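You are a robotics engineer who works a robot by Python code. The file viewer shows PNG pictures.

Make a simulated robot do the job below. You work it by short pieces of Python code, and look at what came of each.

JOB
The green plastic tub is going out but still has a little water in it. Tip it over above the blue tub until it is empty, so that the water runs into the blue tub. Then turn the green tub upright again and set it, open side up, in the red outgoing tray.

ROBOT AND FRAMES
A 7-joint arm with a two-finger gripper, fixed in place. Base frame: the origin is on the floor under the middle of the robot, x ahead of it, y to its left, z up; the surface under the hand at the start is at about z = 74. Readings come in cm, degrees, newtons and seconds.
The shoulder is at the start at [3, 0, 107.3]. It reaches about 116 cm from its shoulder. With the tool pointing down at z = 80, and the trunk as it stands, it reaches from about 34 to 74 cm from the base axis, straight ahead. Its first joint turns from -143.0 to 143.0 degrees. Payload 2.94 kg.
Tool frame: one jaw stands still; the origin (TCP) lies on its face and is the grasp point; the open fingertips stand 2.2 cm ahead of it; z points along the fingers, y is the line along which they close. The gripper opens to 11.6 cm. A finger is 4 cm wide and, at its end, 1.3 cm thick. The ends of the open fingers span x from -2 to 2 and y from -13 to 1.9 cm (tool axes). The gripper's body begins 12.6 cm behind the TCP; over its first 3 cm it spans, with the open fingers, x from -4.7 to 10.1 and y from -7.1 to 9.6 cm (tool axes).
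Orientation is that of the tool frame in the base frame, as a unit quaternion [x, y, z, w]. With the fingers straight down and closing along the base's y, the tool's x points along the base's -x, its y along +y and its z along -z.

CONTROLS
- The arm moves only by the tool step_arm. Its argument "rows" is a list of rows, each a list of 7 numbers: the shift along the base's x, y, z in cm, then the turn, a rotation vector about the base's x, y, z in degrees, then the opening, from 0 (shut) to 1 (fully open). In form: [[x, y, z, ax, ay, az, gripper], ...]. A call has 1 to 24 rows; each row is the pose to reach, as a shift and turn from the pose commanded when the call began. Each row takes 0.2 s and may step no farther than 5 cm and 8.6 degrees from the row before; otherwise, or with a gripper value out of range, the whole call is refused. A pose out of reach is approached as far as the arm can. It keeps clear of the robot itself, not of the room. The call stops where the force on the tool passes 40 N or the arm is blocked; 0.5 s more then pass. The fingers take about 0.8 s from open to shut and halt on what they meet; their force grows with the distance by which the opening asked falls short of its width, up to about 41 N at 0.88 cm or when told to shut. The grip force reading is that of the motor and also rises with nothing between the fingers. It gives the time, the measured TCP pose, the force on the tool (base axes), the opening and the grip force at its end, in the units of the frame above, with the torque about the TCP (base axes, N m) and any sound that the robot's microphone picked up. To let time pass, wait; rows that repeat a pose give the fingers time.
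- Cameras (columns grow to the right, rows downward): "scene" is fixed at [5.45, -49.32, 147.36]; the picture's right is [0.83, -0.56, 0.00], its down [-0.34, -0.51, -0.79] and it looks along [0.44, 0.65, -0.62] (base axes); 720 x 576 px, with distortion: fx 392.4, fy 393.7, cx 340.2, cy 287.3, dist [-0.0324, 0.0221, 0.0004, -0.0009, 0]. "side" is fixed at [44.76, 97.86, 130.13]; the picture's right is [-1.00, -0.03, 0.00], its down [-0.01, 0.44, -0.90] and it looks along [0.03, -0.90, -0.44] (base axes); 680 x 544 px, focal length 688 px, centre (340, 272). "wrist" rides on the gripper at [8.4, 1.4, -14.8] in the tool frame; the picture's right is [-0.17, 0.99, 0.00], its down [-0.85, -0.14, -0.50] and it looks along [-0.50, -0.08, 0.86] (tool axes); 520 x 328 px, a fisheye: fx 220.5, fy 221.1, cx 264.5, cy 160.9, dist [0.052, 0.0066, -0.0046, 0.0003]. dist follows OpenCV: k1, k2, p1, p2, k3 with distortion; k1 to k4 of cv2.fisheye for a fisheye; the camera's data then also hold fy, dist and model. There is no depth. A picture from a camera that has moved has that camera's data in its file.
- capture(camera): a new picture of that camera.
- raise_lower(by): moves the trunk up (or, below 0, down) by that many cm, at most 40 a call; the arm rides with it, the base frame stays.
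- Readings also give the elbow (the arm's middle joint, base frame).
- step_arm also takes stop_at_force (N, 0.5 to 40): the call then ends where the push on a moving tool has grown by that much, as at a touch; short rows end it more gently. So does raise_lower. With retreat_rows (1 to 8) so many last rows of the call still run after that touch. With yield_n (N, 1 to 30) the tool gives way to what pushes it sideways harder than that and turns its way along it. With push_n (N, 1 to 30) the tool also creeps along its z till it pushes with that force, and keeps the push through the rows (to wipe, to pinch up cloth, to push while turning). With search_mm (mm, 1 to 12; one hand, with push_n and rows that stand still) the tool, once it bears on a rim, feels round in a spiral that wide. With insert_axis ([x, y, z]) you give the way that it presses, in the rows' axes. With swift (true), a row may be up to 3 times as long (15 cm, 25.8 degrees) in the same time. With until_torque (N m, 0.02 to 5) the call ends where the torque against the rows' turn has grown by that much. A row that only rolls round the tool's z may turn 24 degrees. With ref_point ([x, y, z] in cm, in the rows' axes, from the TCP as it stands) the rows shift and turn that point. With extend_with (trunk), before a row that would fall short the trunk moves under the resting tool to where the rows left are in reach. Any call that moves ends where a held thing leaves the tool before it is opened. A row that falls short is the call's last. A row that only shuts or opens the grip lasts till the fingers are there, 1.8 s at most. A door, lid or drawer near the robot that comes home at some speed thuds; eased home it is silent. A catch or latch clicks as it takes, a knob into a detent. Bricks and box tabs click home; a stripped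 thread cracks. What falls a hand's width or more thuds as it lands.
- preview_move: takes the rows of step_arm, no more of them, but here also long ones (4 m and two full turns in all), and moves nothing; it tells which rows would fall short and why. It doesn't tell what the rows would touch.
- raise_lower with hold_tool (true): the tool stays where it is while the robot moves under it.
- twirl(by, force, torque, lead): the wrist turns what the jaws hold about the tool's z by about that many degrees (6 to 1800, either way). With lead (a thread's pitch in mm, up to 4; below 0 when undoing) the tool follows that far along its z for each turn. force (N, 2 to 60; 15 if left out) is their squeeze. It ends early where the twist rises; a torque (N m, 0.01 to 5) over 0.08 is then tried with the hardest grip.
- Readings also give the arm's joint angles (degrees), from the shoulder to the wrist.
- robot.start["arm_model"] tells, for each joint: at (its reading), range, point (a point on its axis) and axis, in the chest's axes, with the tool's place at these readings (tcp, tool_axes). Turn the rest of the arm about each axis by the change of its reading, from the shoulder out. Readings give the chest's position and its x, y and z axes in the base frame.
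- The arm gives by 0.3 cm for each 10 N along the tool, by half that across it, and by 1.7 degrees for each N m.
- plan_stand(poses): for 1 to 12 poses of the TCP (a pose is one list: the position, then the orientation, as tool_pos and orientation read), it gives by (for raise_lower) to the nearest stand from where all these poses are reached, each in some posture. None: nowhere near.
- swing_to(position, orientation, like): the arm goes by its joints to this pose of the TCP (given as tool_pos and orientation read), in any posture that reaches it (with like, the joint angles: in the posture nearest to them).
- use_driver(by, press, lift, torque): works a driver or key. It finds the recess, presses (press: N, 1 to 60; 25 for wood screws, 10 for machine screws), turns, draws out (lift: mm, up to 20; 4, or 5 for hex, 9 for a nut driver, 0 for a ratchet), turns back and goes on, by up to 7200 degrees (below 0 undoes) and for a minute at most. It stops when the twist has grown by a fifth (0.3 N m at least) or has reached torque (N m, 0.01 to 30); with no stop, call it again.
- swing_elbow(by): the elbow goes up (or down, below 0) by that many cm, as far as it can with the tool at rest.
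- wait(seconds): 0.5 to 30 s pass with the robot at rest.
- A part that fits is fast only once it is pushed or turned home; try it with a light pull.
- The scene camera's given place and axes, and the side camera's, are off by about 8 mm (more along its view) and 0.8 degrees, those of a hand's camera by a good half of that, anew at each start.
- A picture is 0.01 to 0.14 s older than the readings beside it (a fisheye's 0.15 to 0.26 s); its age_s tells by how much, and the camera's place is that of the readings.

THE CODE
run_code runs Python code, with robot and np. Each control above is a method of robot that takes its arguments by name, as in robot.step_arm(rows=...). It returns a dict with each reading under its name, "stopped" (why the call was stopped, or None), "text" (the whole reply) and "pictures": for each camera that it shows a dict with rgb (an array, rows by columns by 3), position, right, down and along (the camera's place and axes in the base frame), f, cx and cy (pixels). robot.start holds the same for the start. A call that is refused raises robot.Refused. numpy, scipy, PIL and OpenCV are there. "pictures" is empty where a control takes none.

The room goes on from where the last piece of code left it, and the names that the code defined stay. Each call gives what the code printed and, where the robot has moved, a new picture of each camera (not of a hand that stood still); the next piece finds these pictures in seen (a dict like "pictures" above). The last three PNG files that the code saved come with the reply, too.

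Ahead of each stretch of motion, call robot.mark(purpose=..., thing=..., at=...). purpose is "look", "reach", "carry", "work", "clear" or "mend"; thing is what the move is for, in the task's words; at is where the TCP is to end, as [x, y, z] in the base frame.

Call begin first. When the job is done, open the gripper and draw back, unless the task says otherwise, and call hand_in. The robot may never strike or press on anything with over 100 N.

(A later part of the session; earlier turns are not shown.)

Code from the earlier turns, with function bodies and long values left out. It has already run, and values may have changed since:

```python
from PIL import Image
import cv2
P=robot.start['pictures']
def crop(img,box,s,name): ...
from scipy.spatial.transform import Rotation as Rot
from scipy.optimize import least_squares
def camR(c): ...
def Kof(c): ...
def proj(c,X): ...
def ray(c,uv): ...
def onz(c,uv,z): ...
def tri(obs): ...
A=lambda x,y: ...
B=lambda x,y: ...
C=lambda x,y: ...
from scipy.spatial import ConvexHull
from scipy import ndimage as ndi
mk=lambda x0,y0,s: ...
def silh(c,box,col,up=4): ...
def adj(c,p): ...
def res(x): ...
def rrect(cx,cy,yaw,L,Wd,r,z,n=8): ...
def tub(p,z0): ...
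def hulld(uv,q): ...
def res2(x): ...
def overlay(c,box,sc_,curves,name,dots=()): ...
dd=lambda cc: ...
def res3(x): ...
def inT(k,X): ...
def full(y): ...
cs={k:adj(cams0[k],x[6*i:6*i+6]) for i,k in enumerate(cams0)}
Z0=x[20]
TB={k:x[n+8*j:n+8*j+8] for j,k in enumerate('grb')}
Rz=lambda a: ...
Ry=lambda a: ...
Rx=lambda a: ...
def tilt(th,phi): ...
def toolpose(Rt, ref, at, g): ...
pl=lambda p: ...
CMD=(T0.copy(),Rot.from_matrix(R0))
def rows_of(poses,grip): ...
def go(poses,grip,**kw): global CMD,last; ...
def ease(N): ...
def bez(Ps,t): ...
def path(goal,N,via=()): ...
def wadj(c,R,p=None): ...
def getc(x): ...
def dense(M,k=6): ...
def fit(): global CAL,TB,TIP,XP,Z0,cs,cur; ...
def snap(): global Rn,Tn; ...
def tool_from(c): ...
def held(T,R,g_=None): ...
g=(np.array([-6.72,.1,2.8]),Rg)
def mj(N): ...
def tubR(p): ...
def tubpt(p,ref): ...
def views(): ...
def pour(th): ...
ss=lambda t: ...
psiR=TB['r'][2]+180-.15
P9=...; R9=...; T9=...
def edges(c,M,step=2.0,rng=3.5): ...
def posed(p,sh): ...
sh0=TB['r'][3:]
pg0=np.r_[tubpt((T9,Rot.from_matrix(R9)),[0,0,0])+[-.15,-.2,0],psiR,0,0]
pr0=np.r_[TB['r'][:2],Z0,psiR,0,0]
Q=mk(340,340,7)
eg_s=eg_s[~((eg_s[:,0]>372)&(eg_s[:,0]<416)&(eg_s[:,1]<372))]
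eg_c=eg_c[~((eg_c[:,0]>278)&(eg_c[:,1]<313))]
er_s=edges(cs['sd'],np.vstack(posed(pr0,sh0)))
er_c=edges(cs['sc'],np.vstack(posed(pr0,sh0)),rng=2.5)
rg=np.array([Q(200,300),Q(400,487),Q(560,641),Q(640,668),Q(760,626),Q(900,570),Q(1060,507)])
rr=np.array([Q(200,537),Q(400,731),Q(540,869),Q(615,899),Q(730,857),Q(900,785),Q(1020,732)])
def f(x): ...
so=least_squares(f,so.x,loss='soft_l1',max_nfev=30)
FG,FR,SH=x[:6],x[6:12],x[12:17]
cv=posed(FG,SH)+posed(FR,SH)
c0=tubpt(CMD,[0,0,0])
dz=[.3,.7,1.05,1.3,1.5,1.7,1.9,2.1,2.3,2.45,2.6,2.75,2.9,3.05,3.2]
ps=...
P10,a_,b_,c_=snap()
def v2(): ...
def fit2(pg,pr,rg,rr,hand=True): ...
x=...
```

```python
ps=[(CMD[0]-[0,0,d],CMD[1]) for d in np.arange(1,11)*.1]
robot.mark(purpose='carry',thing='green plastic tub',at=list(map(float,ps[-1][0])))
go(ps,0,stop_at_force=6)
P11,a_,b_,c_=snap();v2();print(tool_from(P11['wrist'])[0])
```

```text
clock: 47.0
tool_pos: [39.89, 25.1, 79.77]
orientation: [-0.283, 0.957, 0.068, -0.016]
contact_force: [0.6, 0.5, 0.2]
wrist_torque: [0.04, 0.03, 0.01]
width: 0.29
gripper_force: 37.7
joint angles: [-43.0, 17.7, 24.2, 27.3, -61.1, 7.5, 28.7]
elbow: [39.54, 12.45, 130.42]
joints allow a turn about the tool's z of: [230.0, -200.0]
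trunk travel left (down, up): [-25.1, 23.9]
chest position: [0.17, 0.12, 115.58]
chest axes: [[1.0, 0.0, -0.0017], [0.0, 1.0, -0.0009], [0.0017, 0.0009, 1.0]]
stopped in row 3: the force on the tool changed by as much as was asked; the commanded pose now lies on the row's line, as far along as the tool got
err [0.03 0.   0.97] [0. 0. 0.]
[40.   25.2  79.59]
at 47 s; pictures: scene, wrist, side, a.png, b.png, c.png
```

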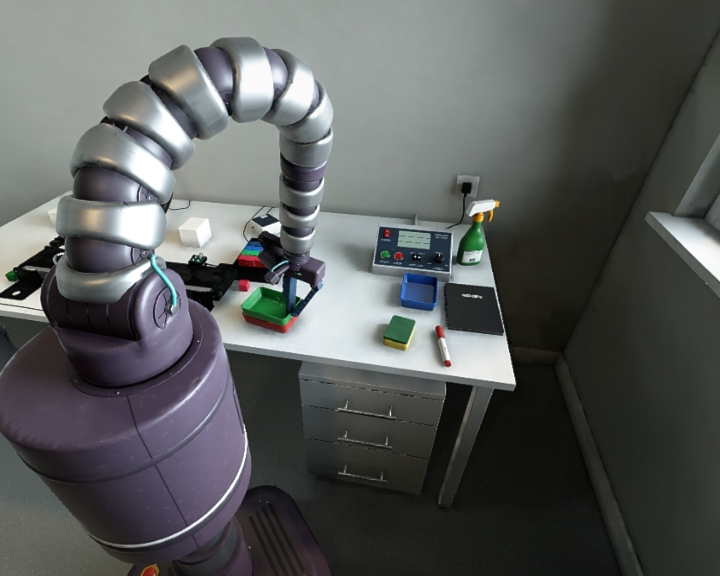

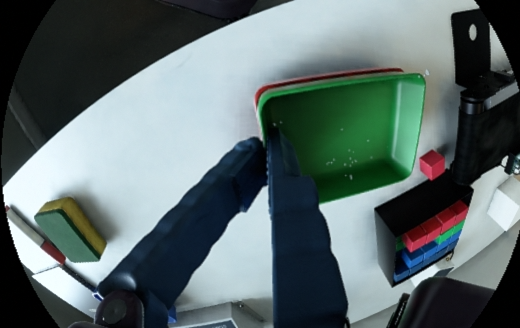

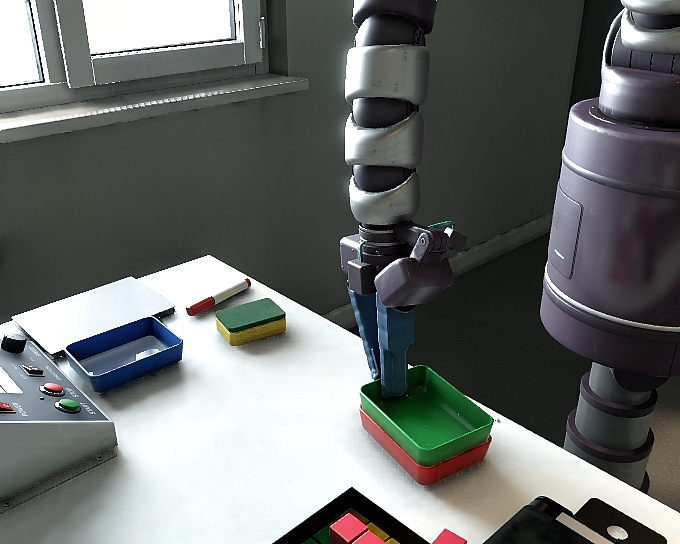

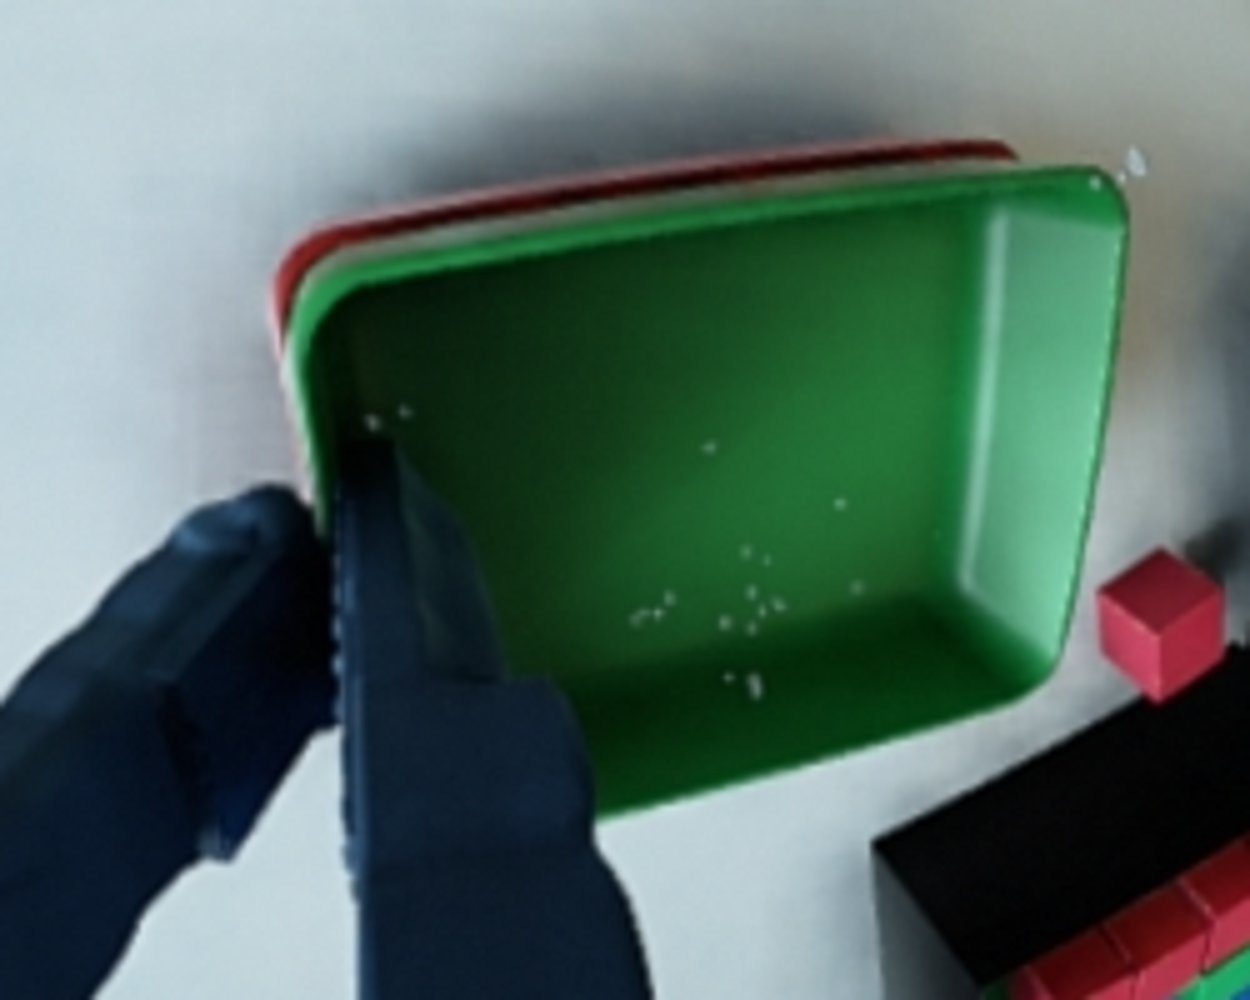

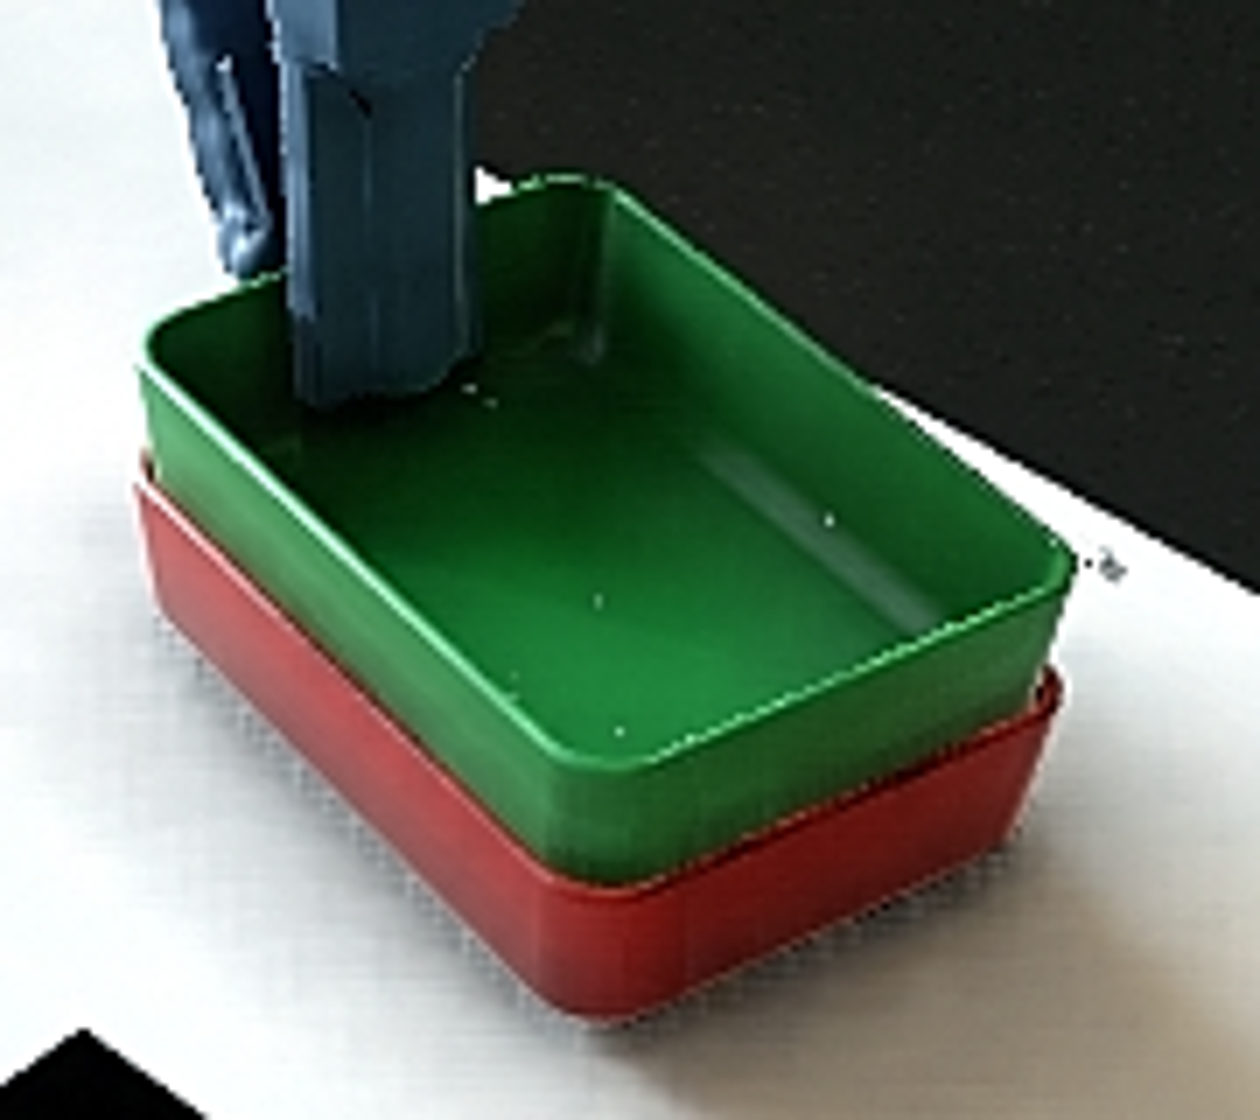

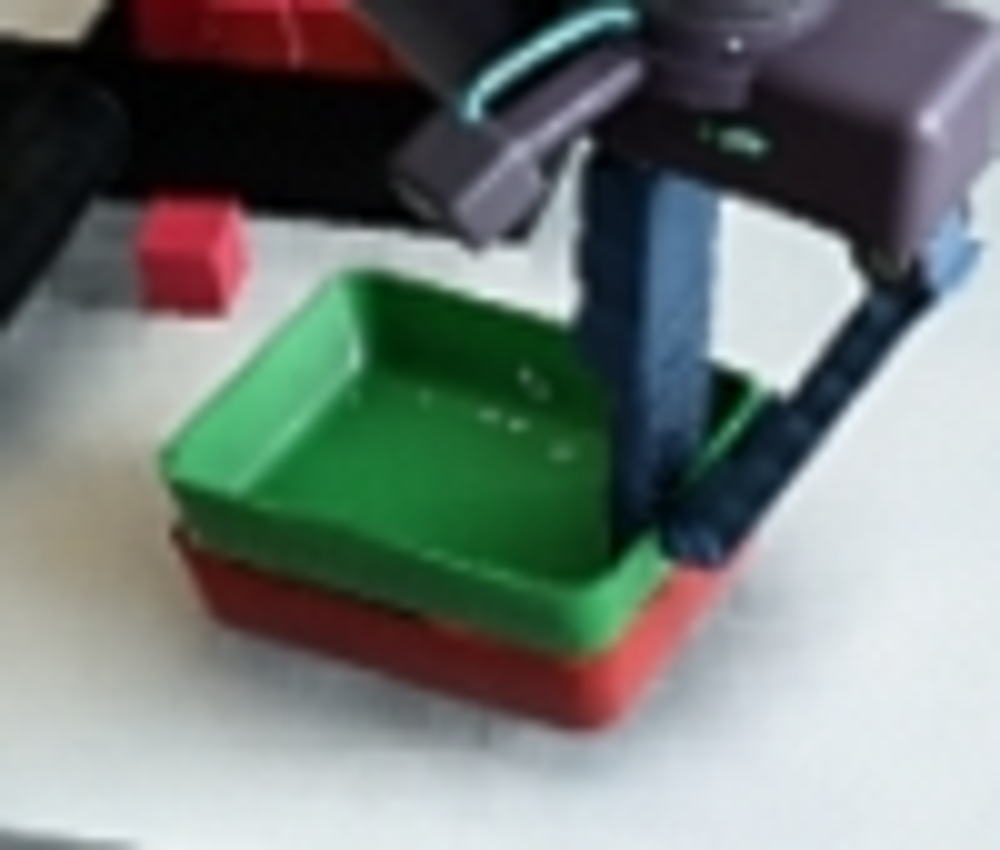

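```python
p0=CMD[0].copy();Rc=CMD[1]
o=[(0,0),(.1,0),(.35,.15),(.55,.7),(.7,1.7),(.8,3.2),(.8,5.2),(.8,7.7),(.8,10.5),(.8,13.3),(.8,15.8),(.8,17.5),(.8,18.2)]
ps=[(p0+Rc.apply([0,a,-b]),Rc) for a,b in o]
robot.mark(purpose='clear',thing='green plastic tub',at=list(map(float,ps[-1][0])))
go(ps,[.13,.18,.22,.26,.3,.38,.48,.6,.72,.84,.95,1,1])
P12,a_,b_,c_=snap();crop(c_['rgb'],(150,20,400,220),5,'a.png');crop(b_['rgb'],(340,340,520,500),7,'b.png');crop(a_['rgb'],(225,260,325,345),10,'c.png')
```

```text
clock: 50.5
tool_pos: [40.84, 23.59, 97.66]
orientation: [-0.284, 0.956, 0.068, -0.017]
contact_force: [-0.7, -0.3, -0.4]
wrist_torque: [-0.01, -0.05, -0.02]
width: 11.58
gripper_force: 0.0
joint angles: [-43.0, 8.4, 28.7, 27.1, -58.0, 17.4, 23.5]
elbow: [35.04, 4.58, 142.91]
joints allow a turn about the tool's z of: [210.0, -200.0]
trunk travel left (down, up): [-25.1, 23.9]
chest position: [0.15, 0.08, 115.63]
chest axes: [[1.0, 0.0, -0.0015], [0.0, 1.0, -0.0006], [0.0015, 0.0006, 1.0]]
err [ 0.12  0.03 -0.24] [-0.02  0.1   0.15]
at 51 s; pictures: scene, wrist, side, a.png, b.png, c.png
```

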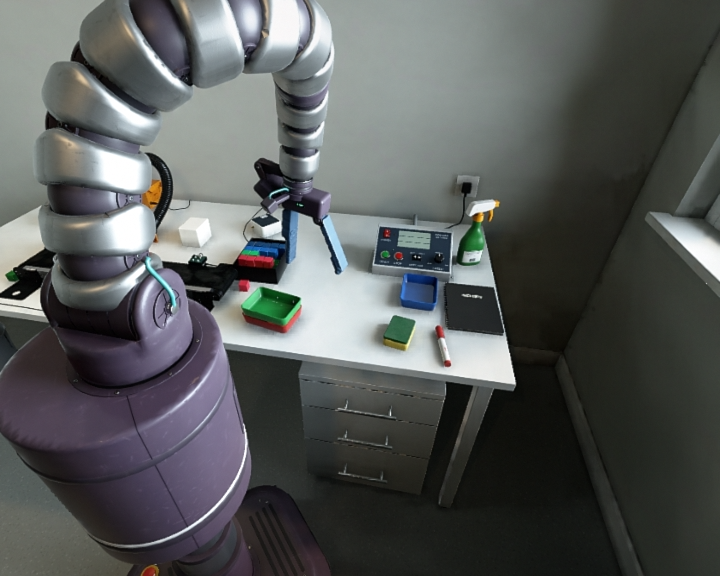

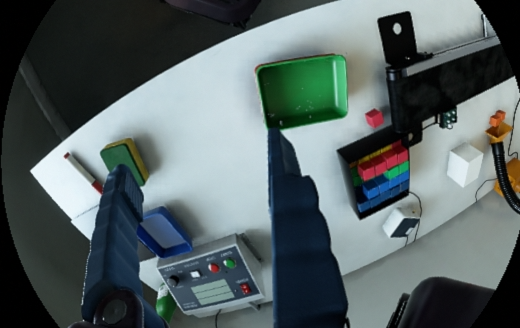

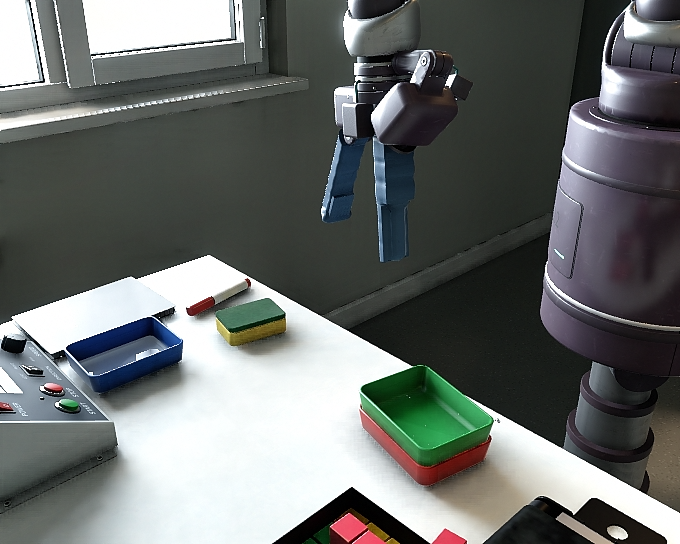

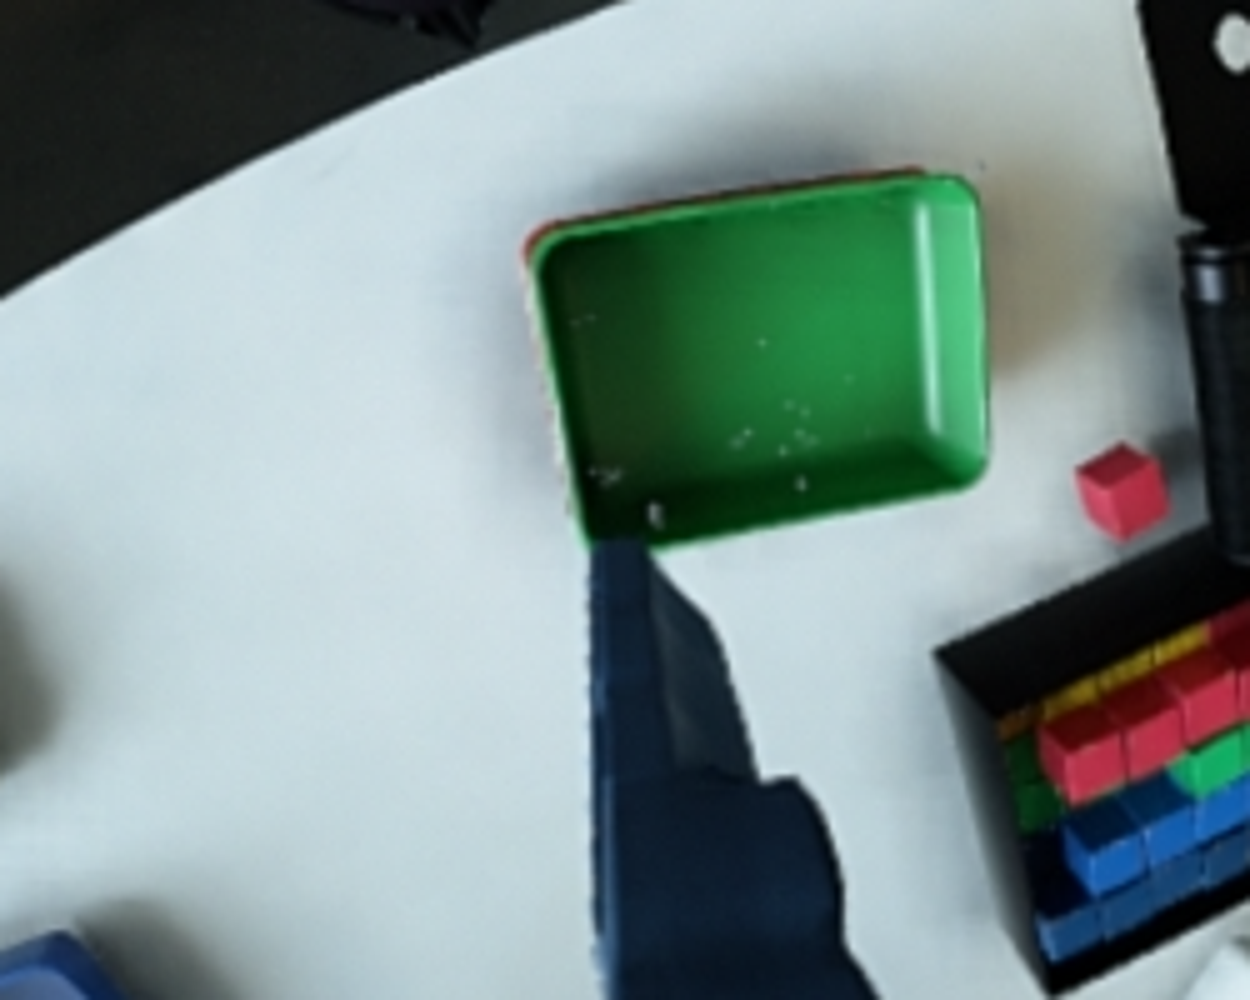

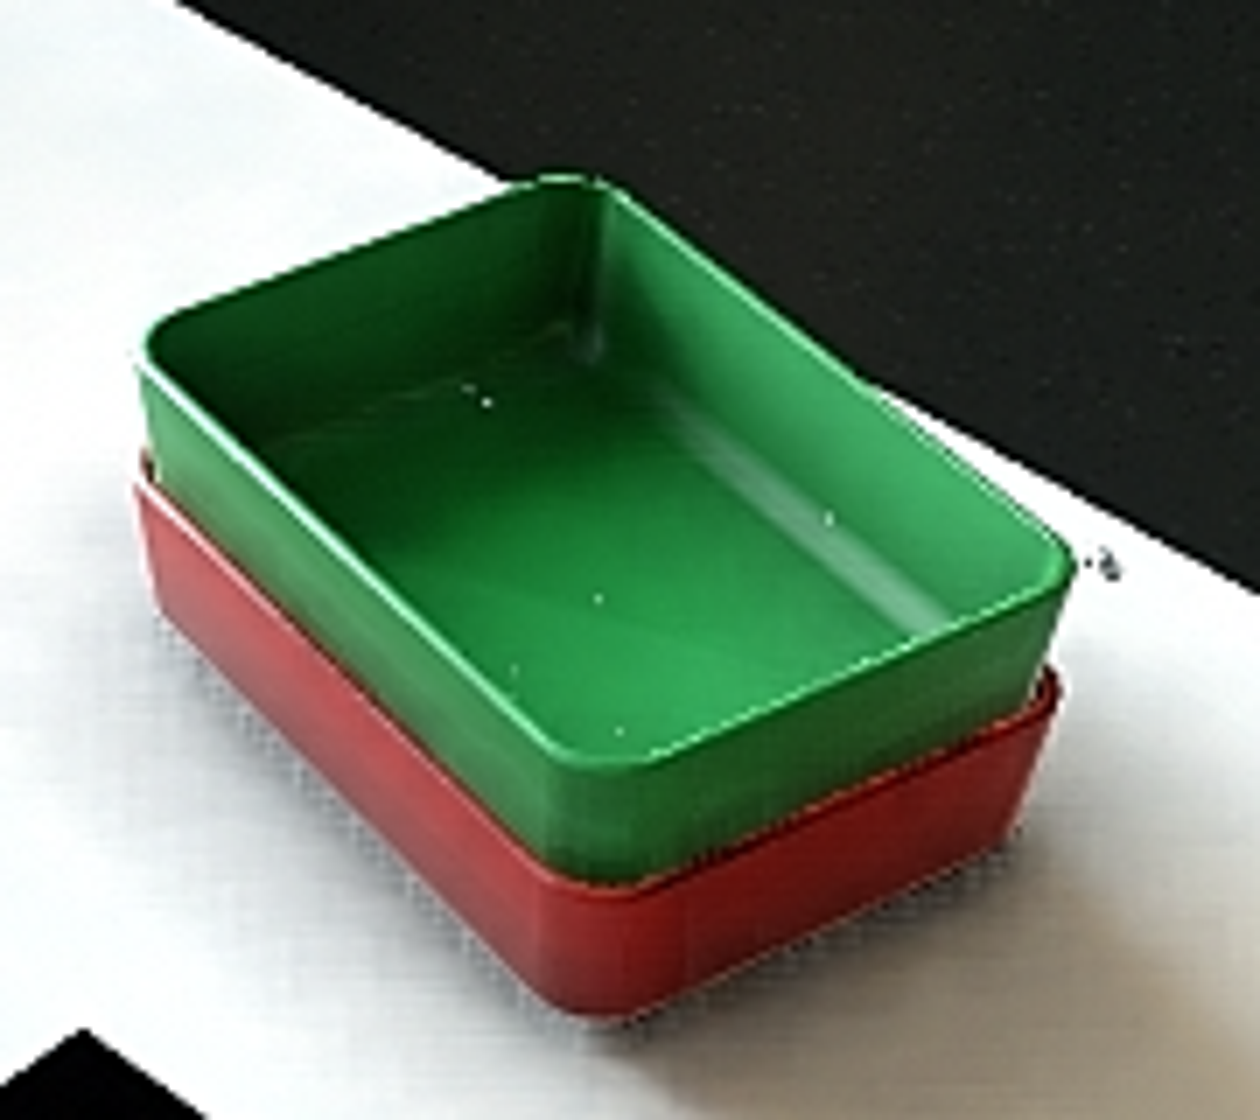

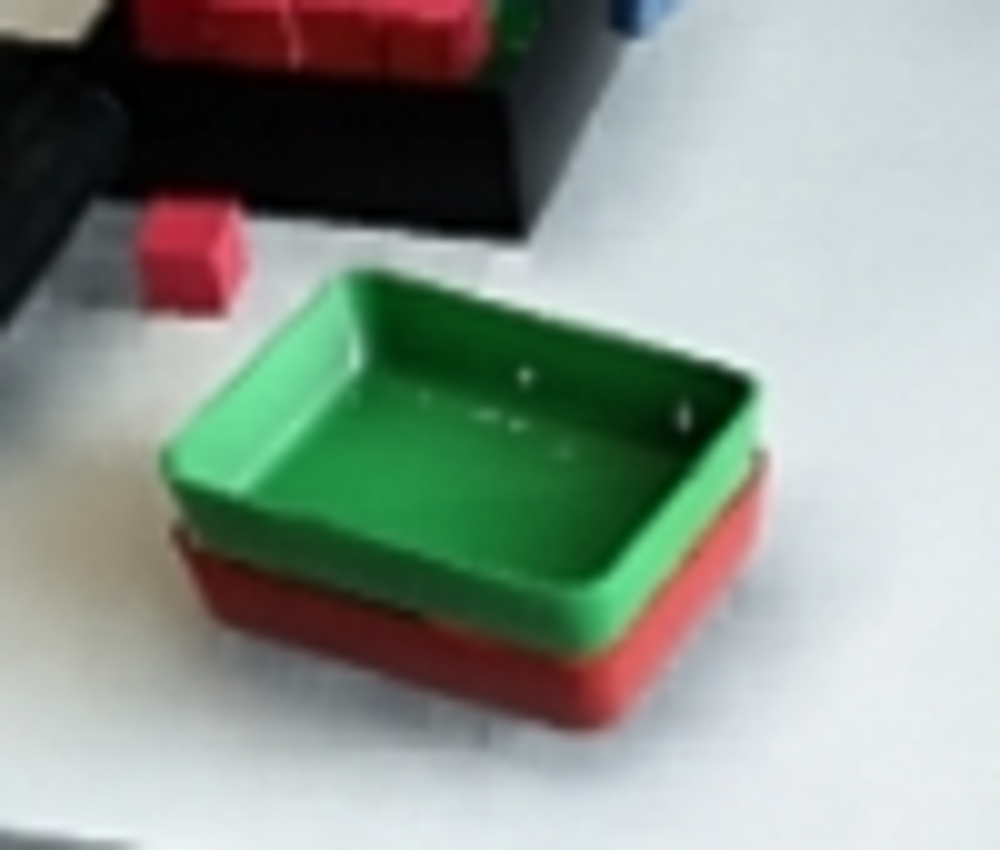

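```python
x=fit2(x[:6],x[6:12],np.array([Q(200,423),Q(400,612),Q(540,746),Q(610,770),Q(730,731),Q(900,660),Q(1030,606)]),np.array([Q(200,537),Q(400,731),Q(540,867),Q(610,896),Q(730,853),Q(900,781),Q(1020,728)]),hand=False)
def two(k,box,s_,name):
    ims=[Image.fromarray(p[k]['rgb']).crop(box).resize(((box[2]-box[0])*s_,(box[3]-box[1])*s_),Image.BICUBIC) for p in(P,P12)]
    Image.fromarray(np.vstack([np.array(i) for i in ims])).save(name)
two('scene',(290,215,530,380),4,'a.png');two('side',(0,260,380,480),3,'b.png');crop(P12['wrist']['rgb'],(20,110,330,328),4,'c.png')
```

```text
[ 36.2   30.95  77.06 123.22  -0.2    0.65] [ 36.22  30.85  74.53 123.16   0.01  -0.  ] [ 0.02 -0.24] 
green-red [ 0.1  -0.04  2.53] [ 0.06 -0.21  0.65] red moved [-0.14 -0.    0.01] 0.40118797641169124
at 51 s; pictures: a.png, b.png, c.png
```

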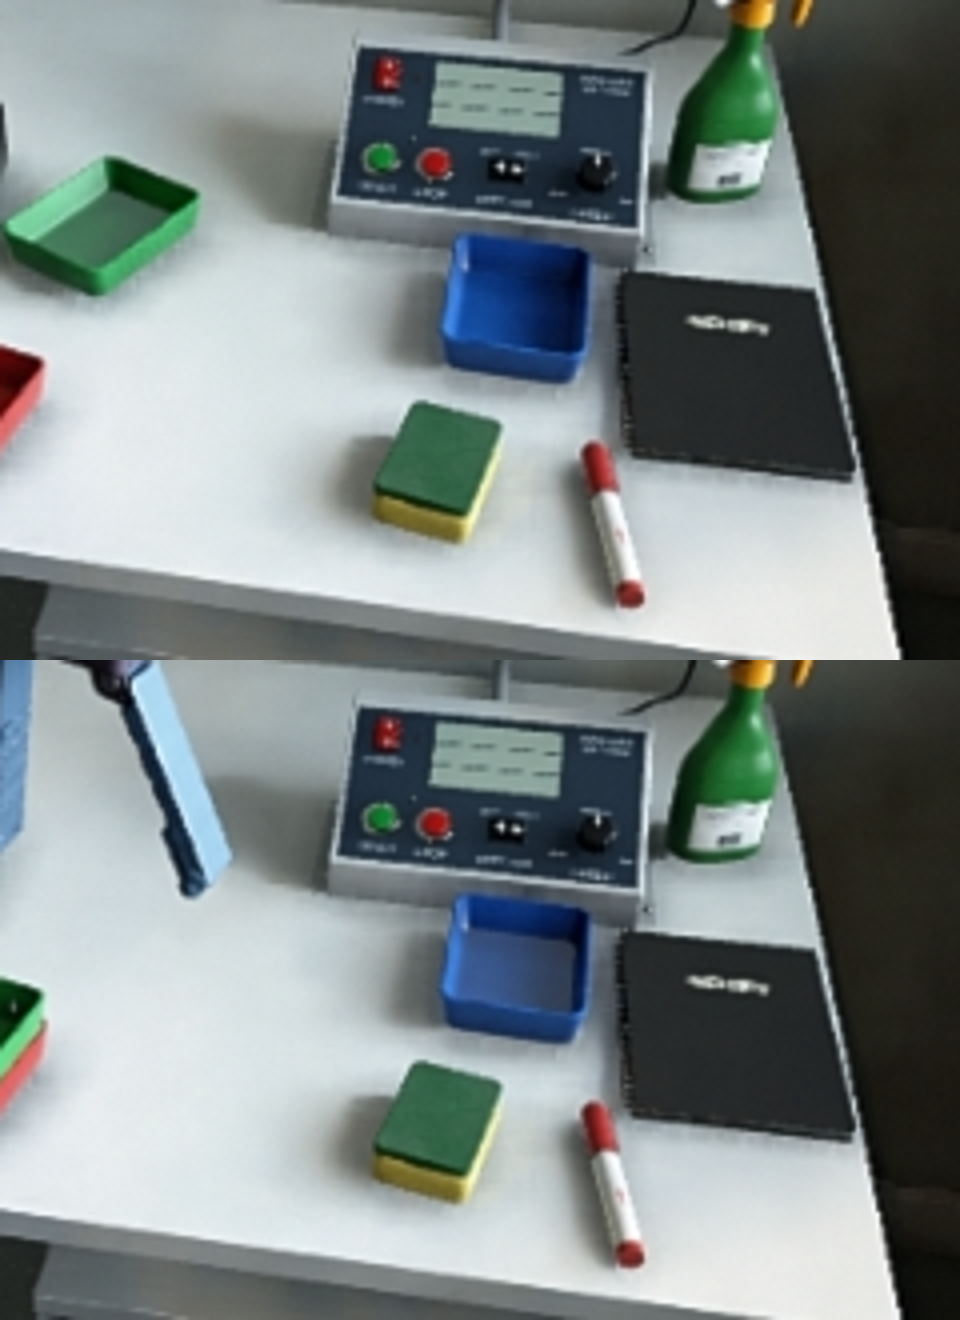

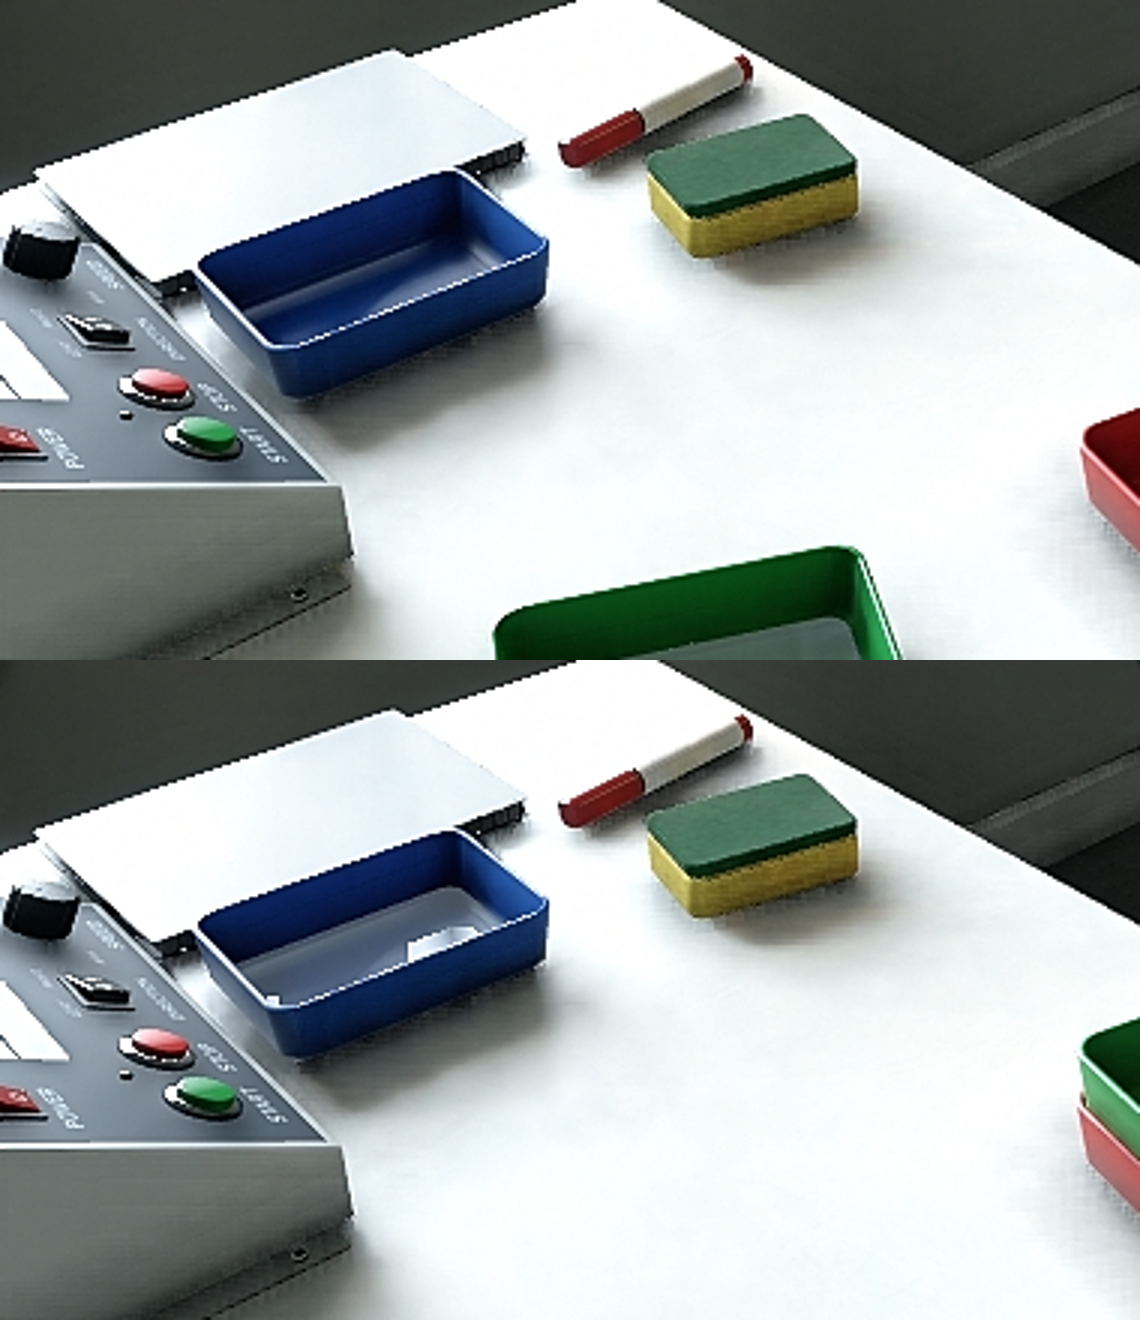

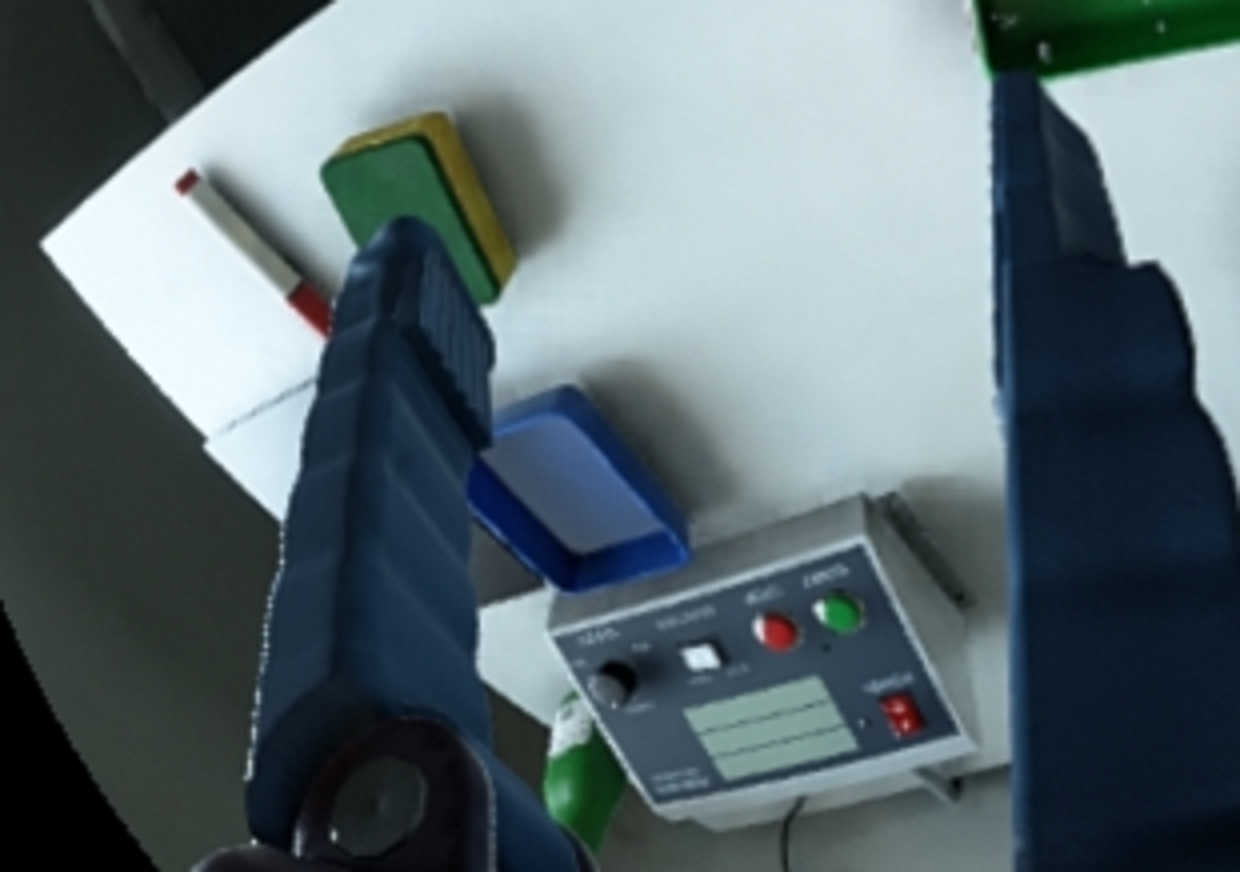

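Request:
hand_in()

```text
Handed in.
```

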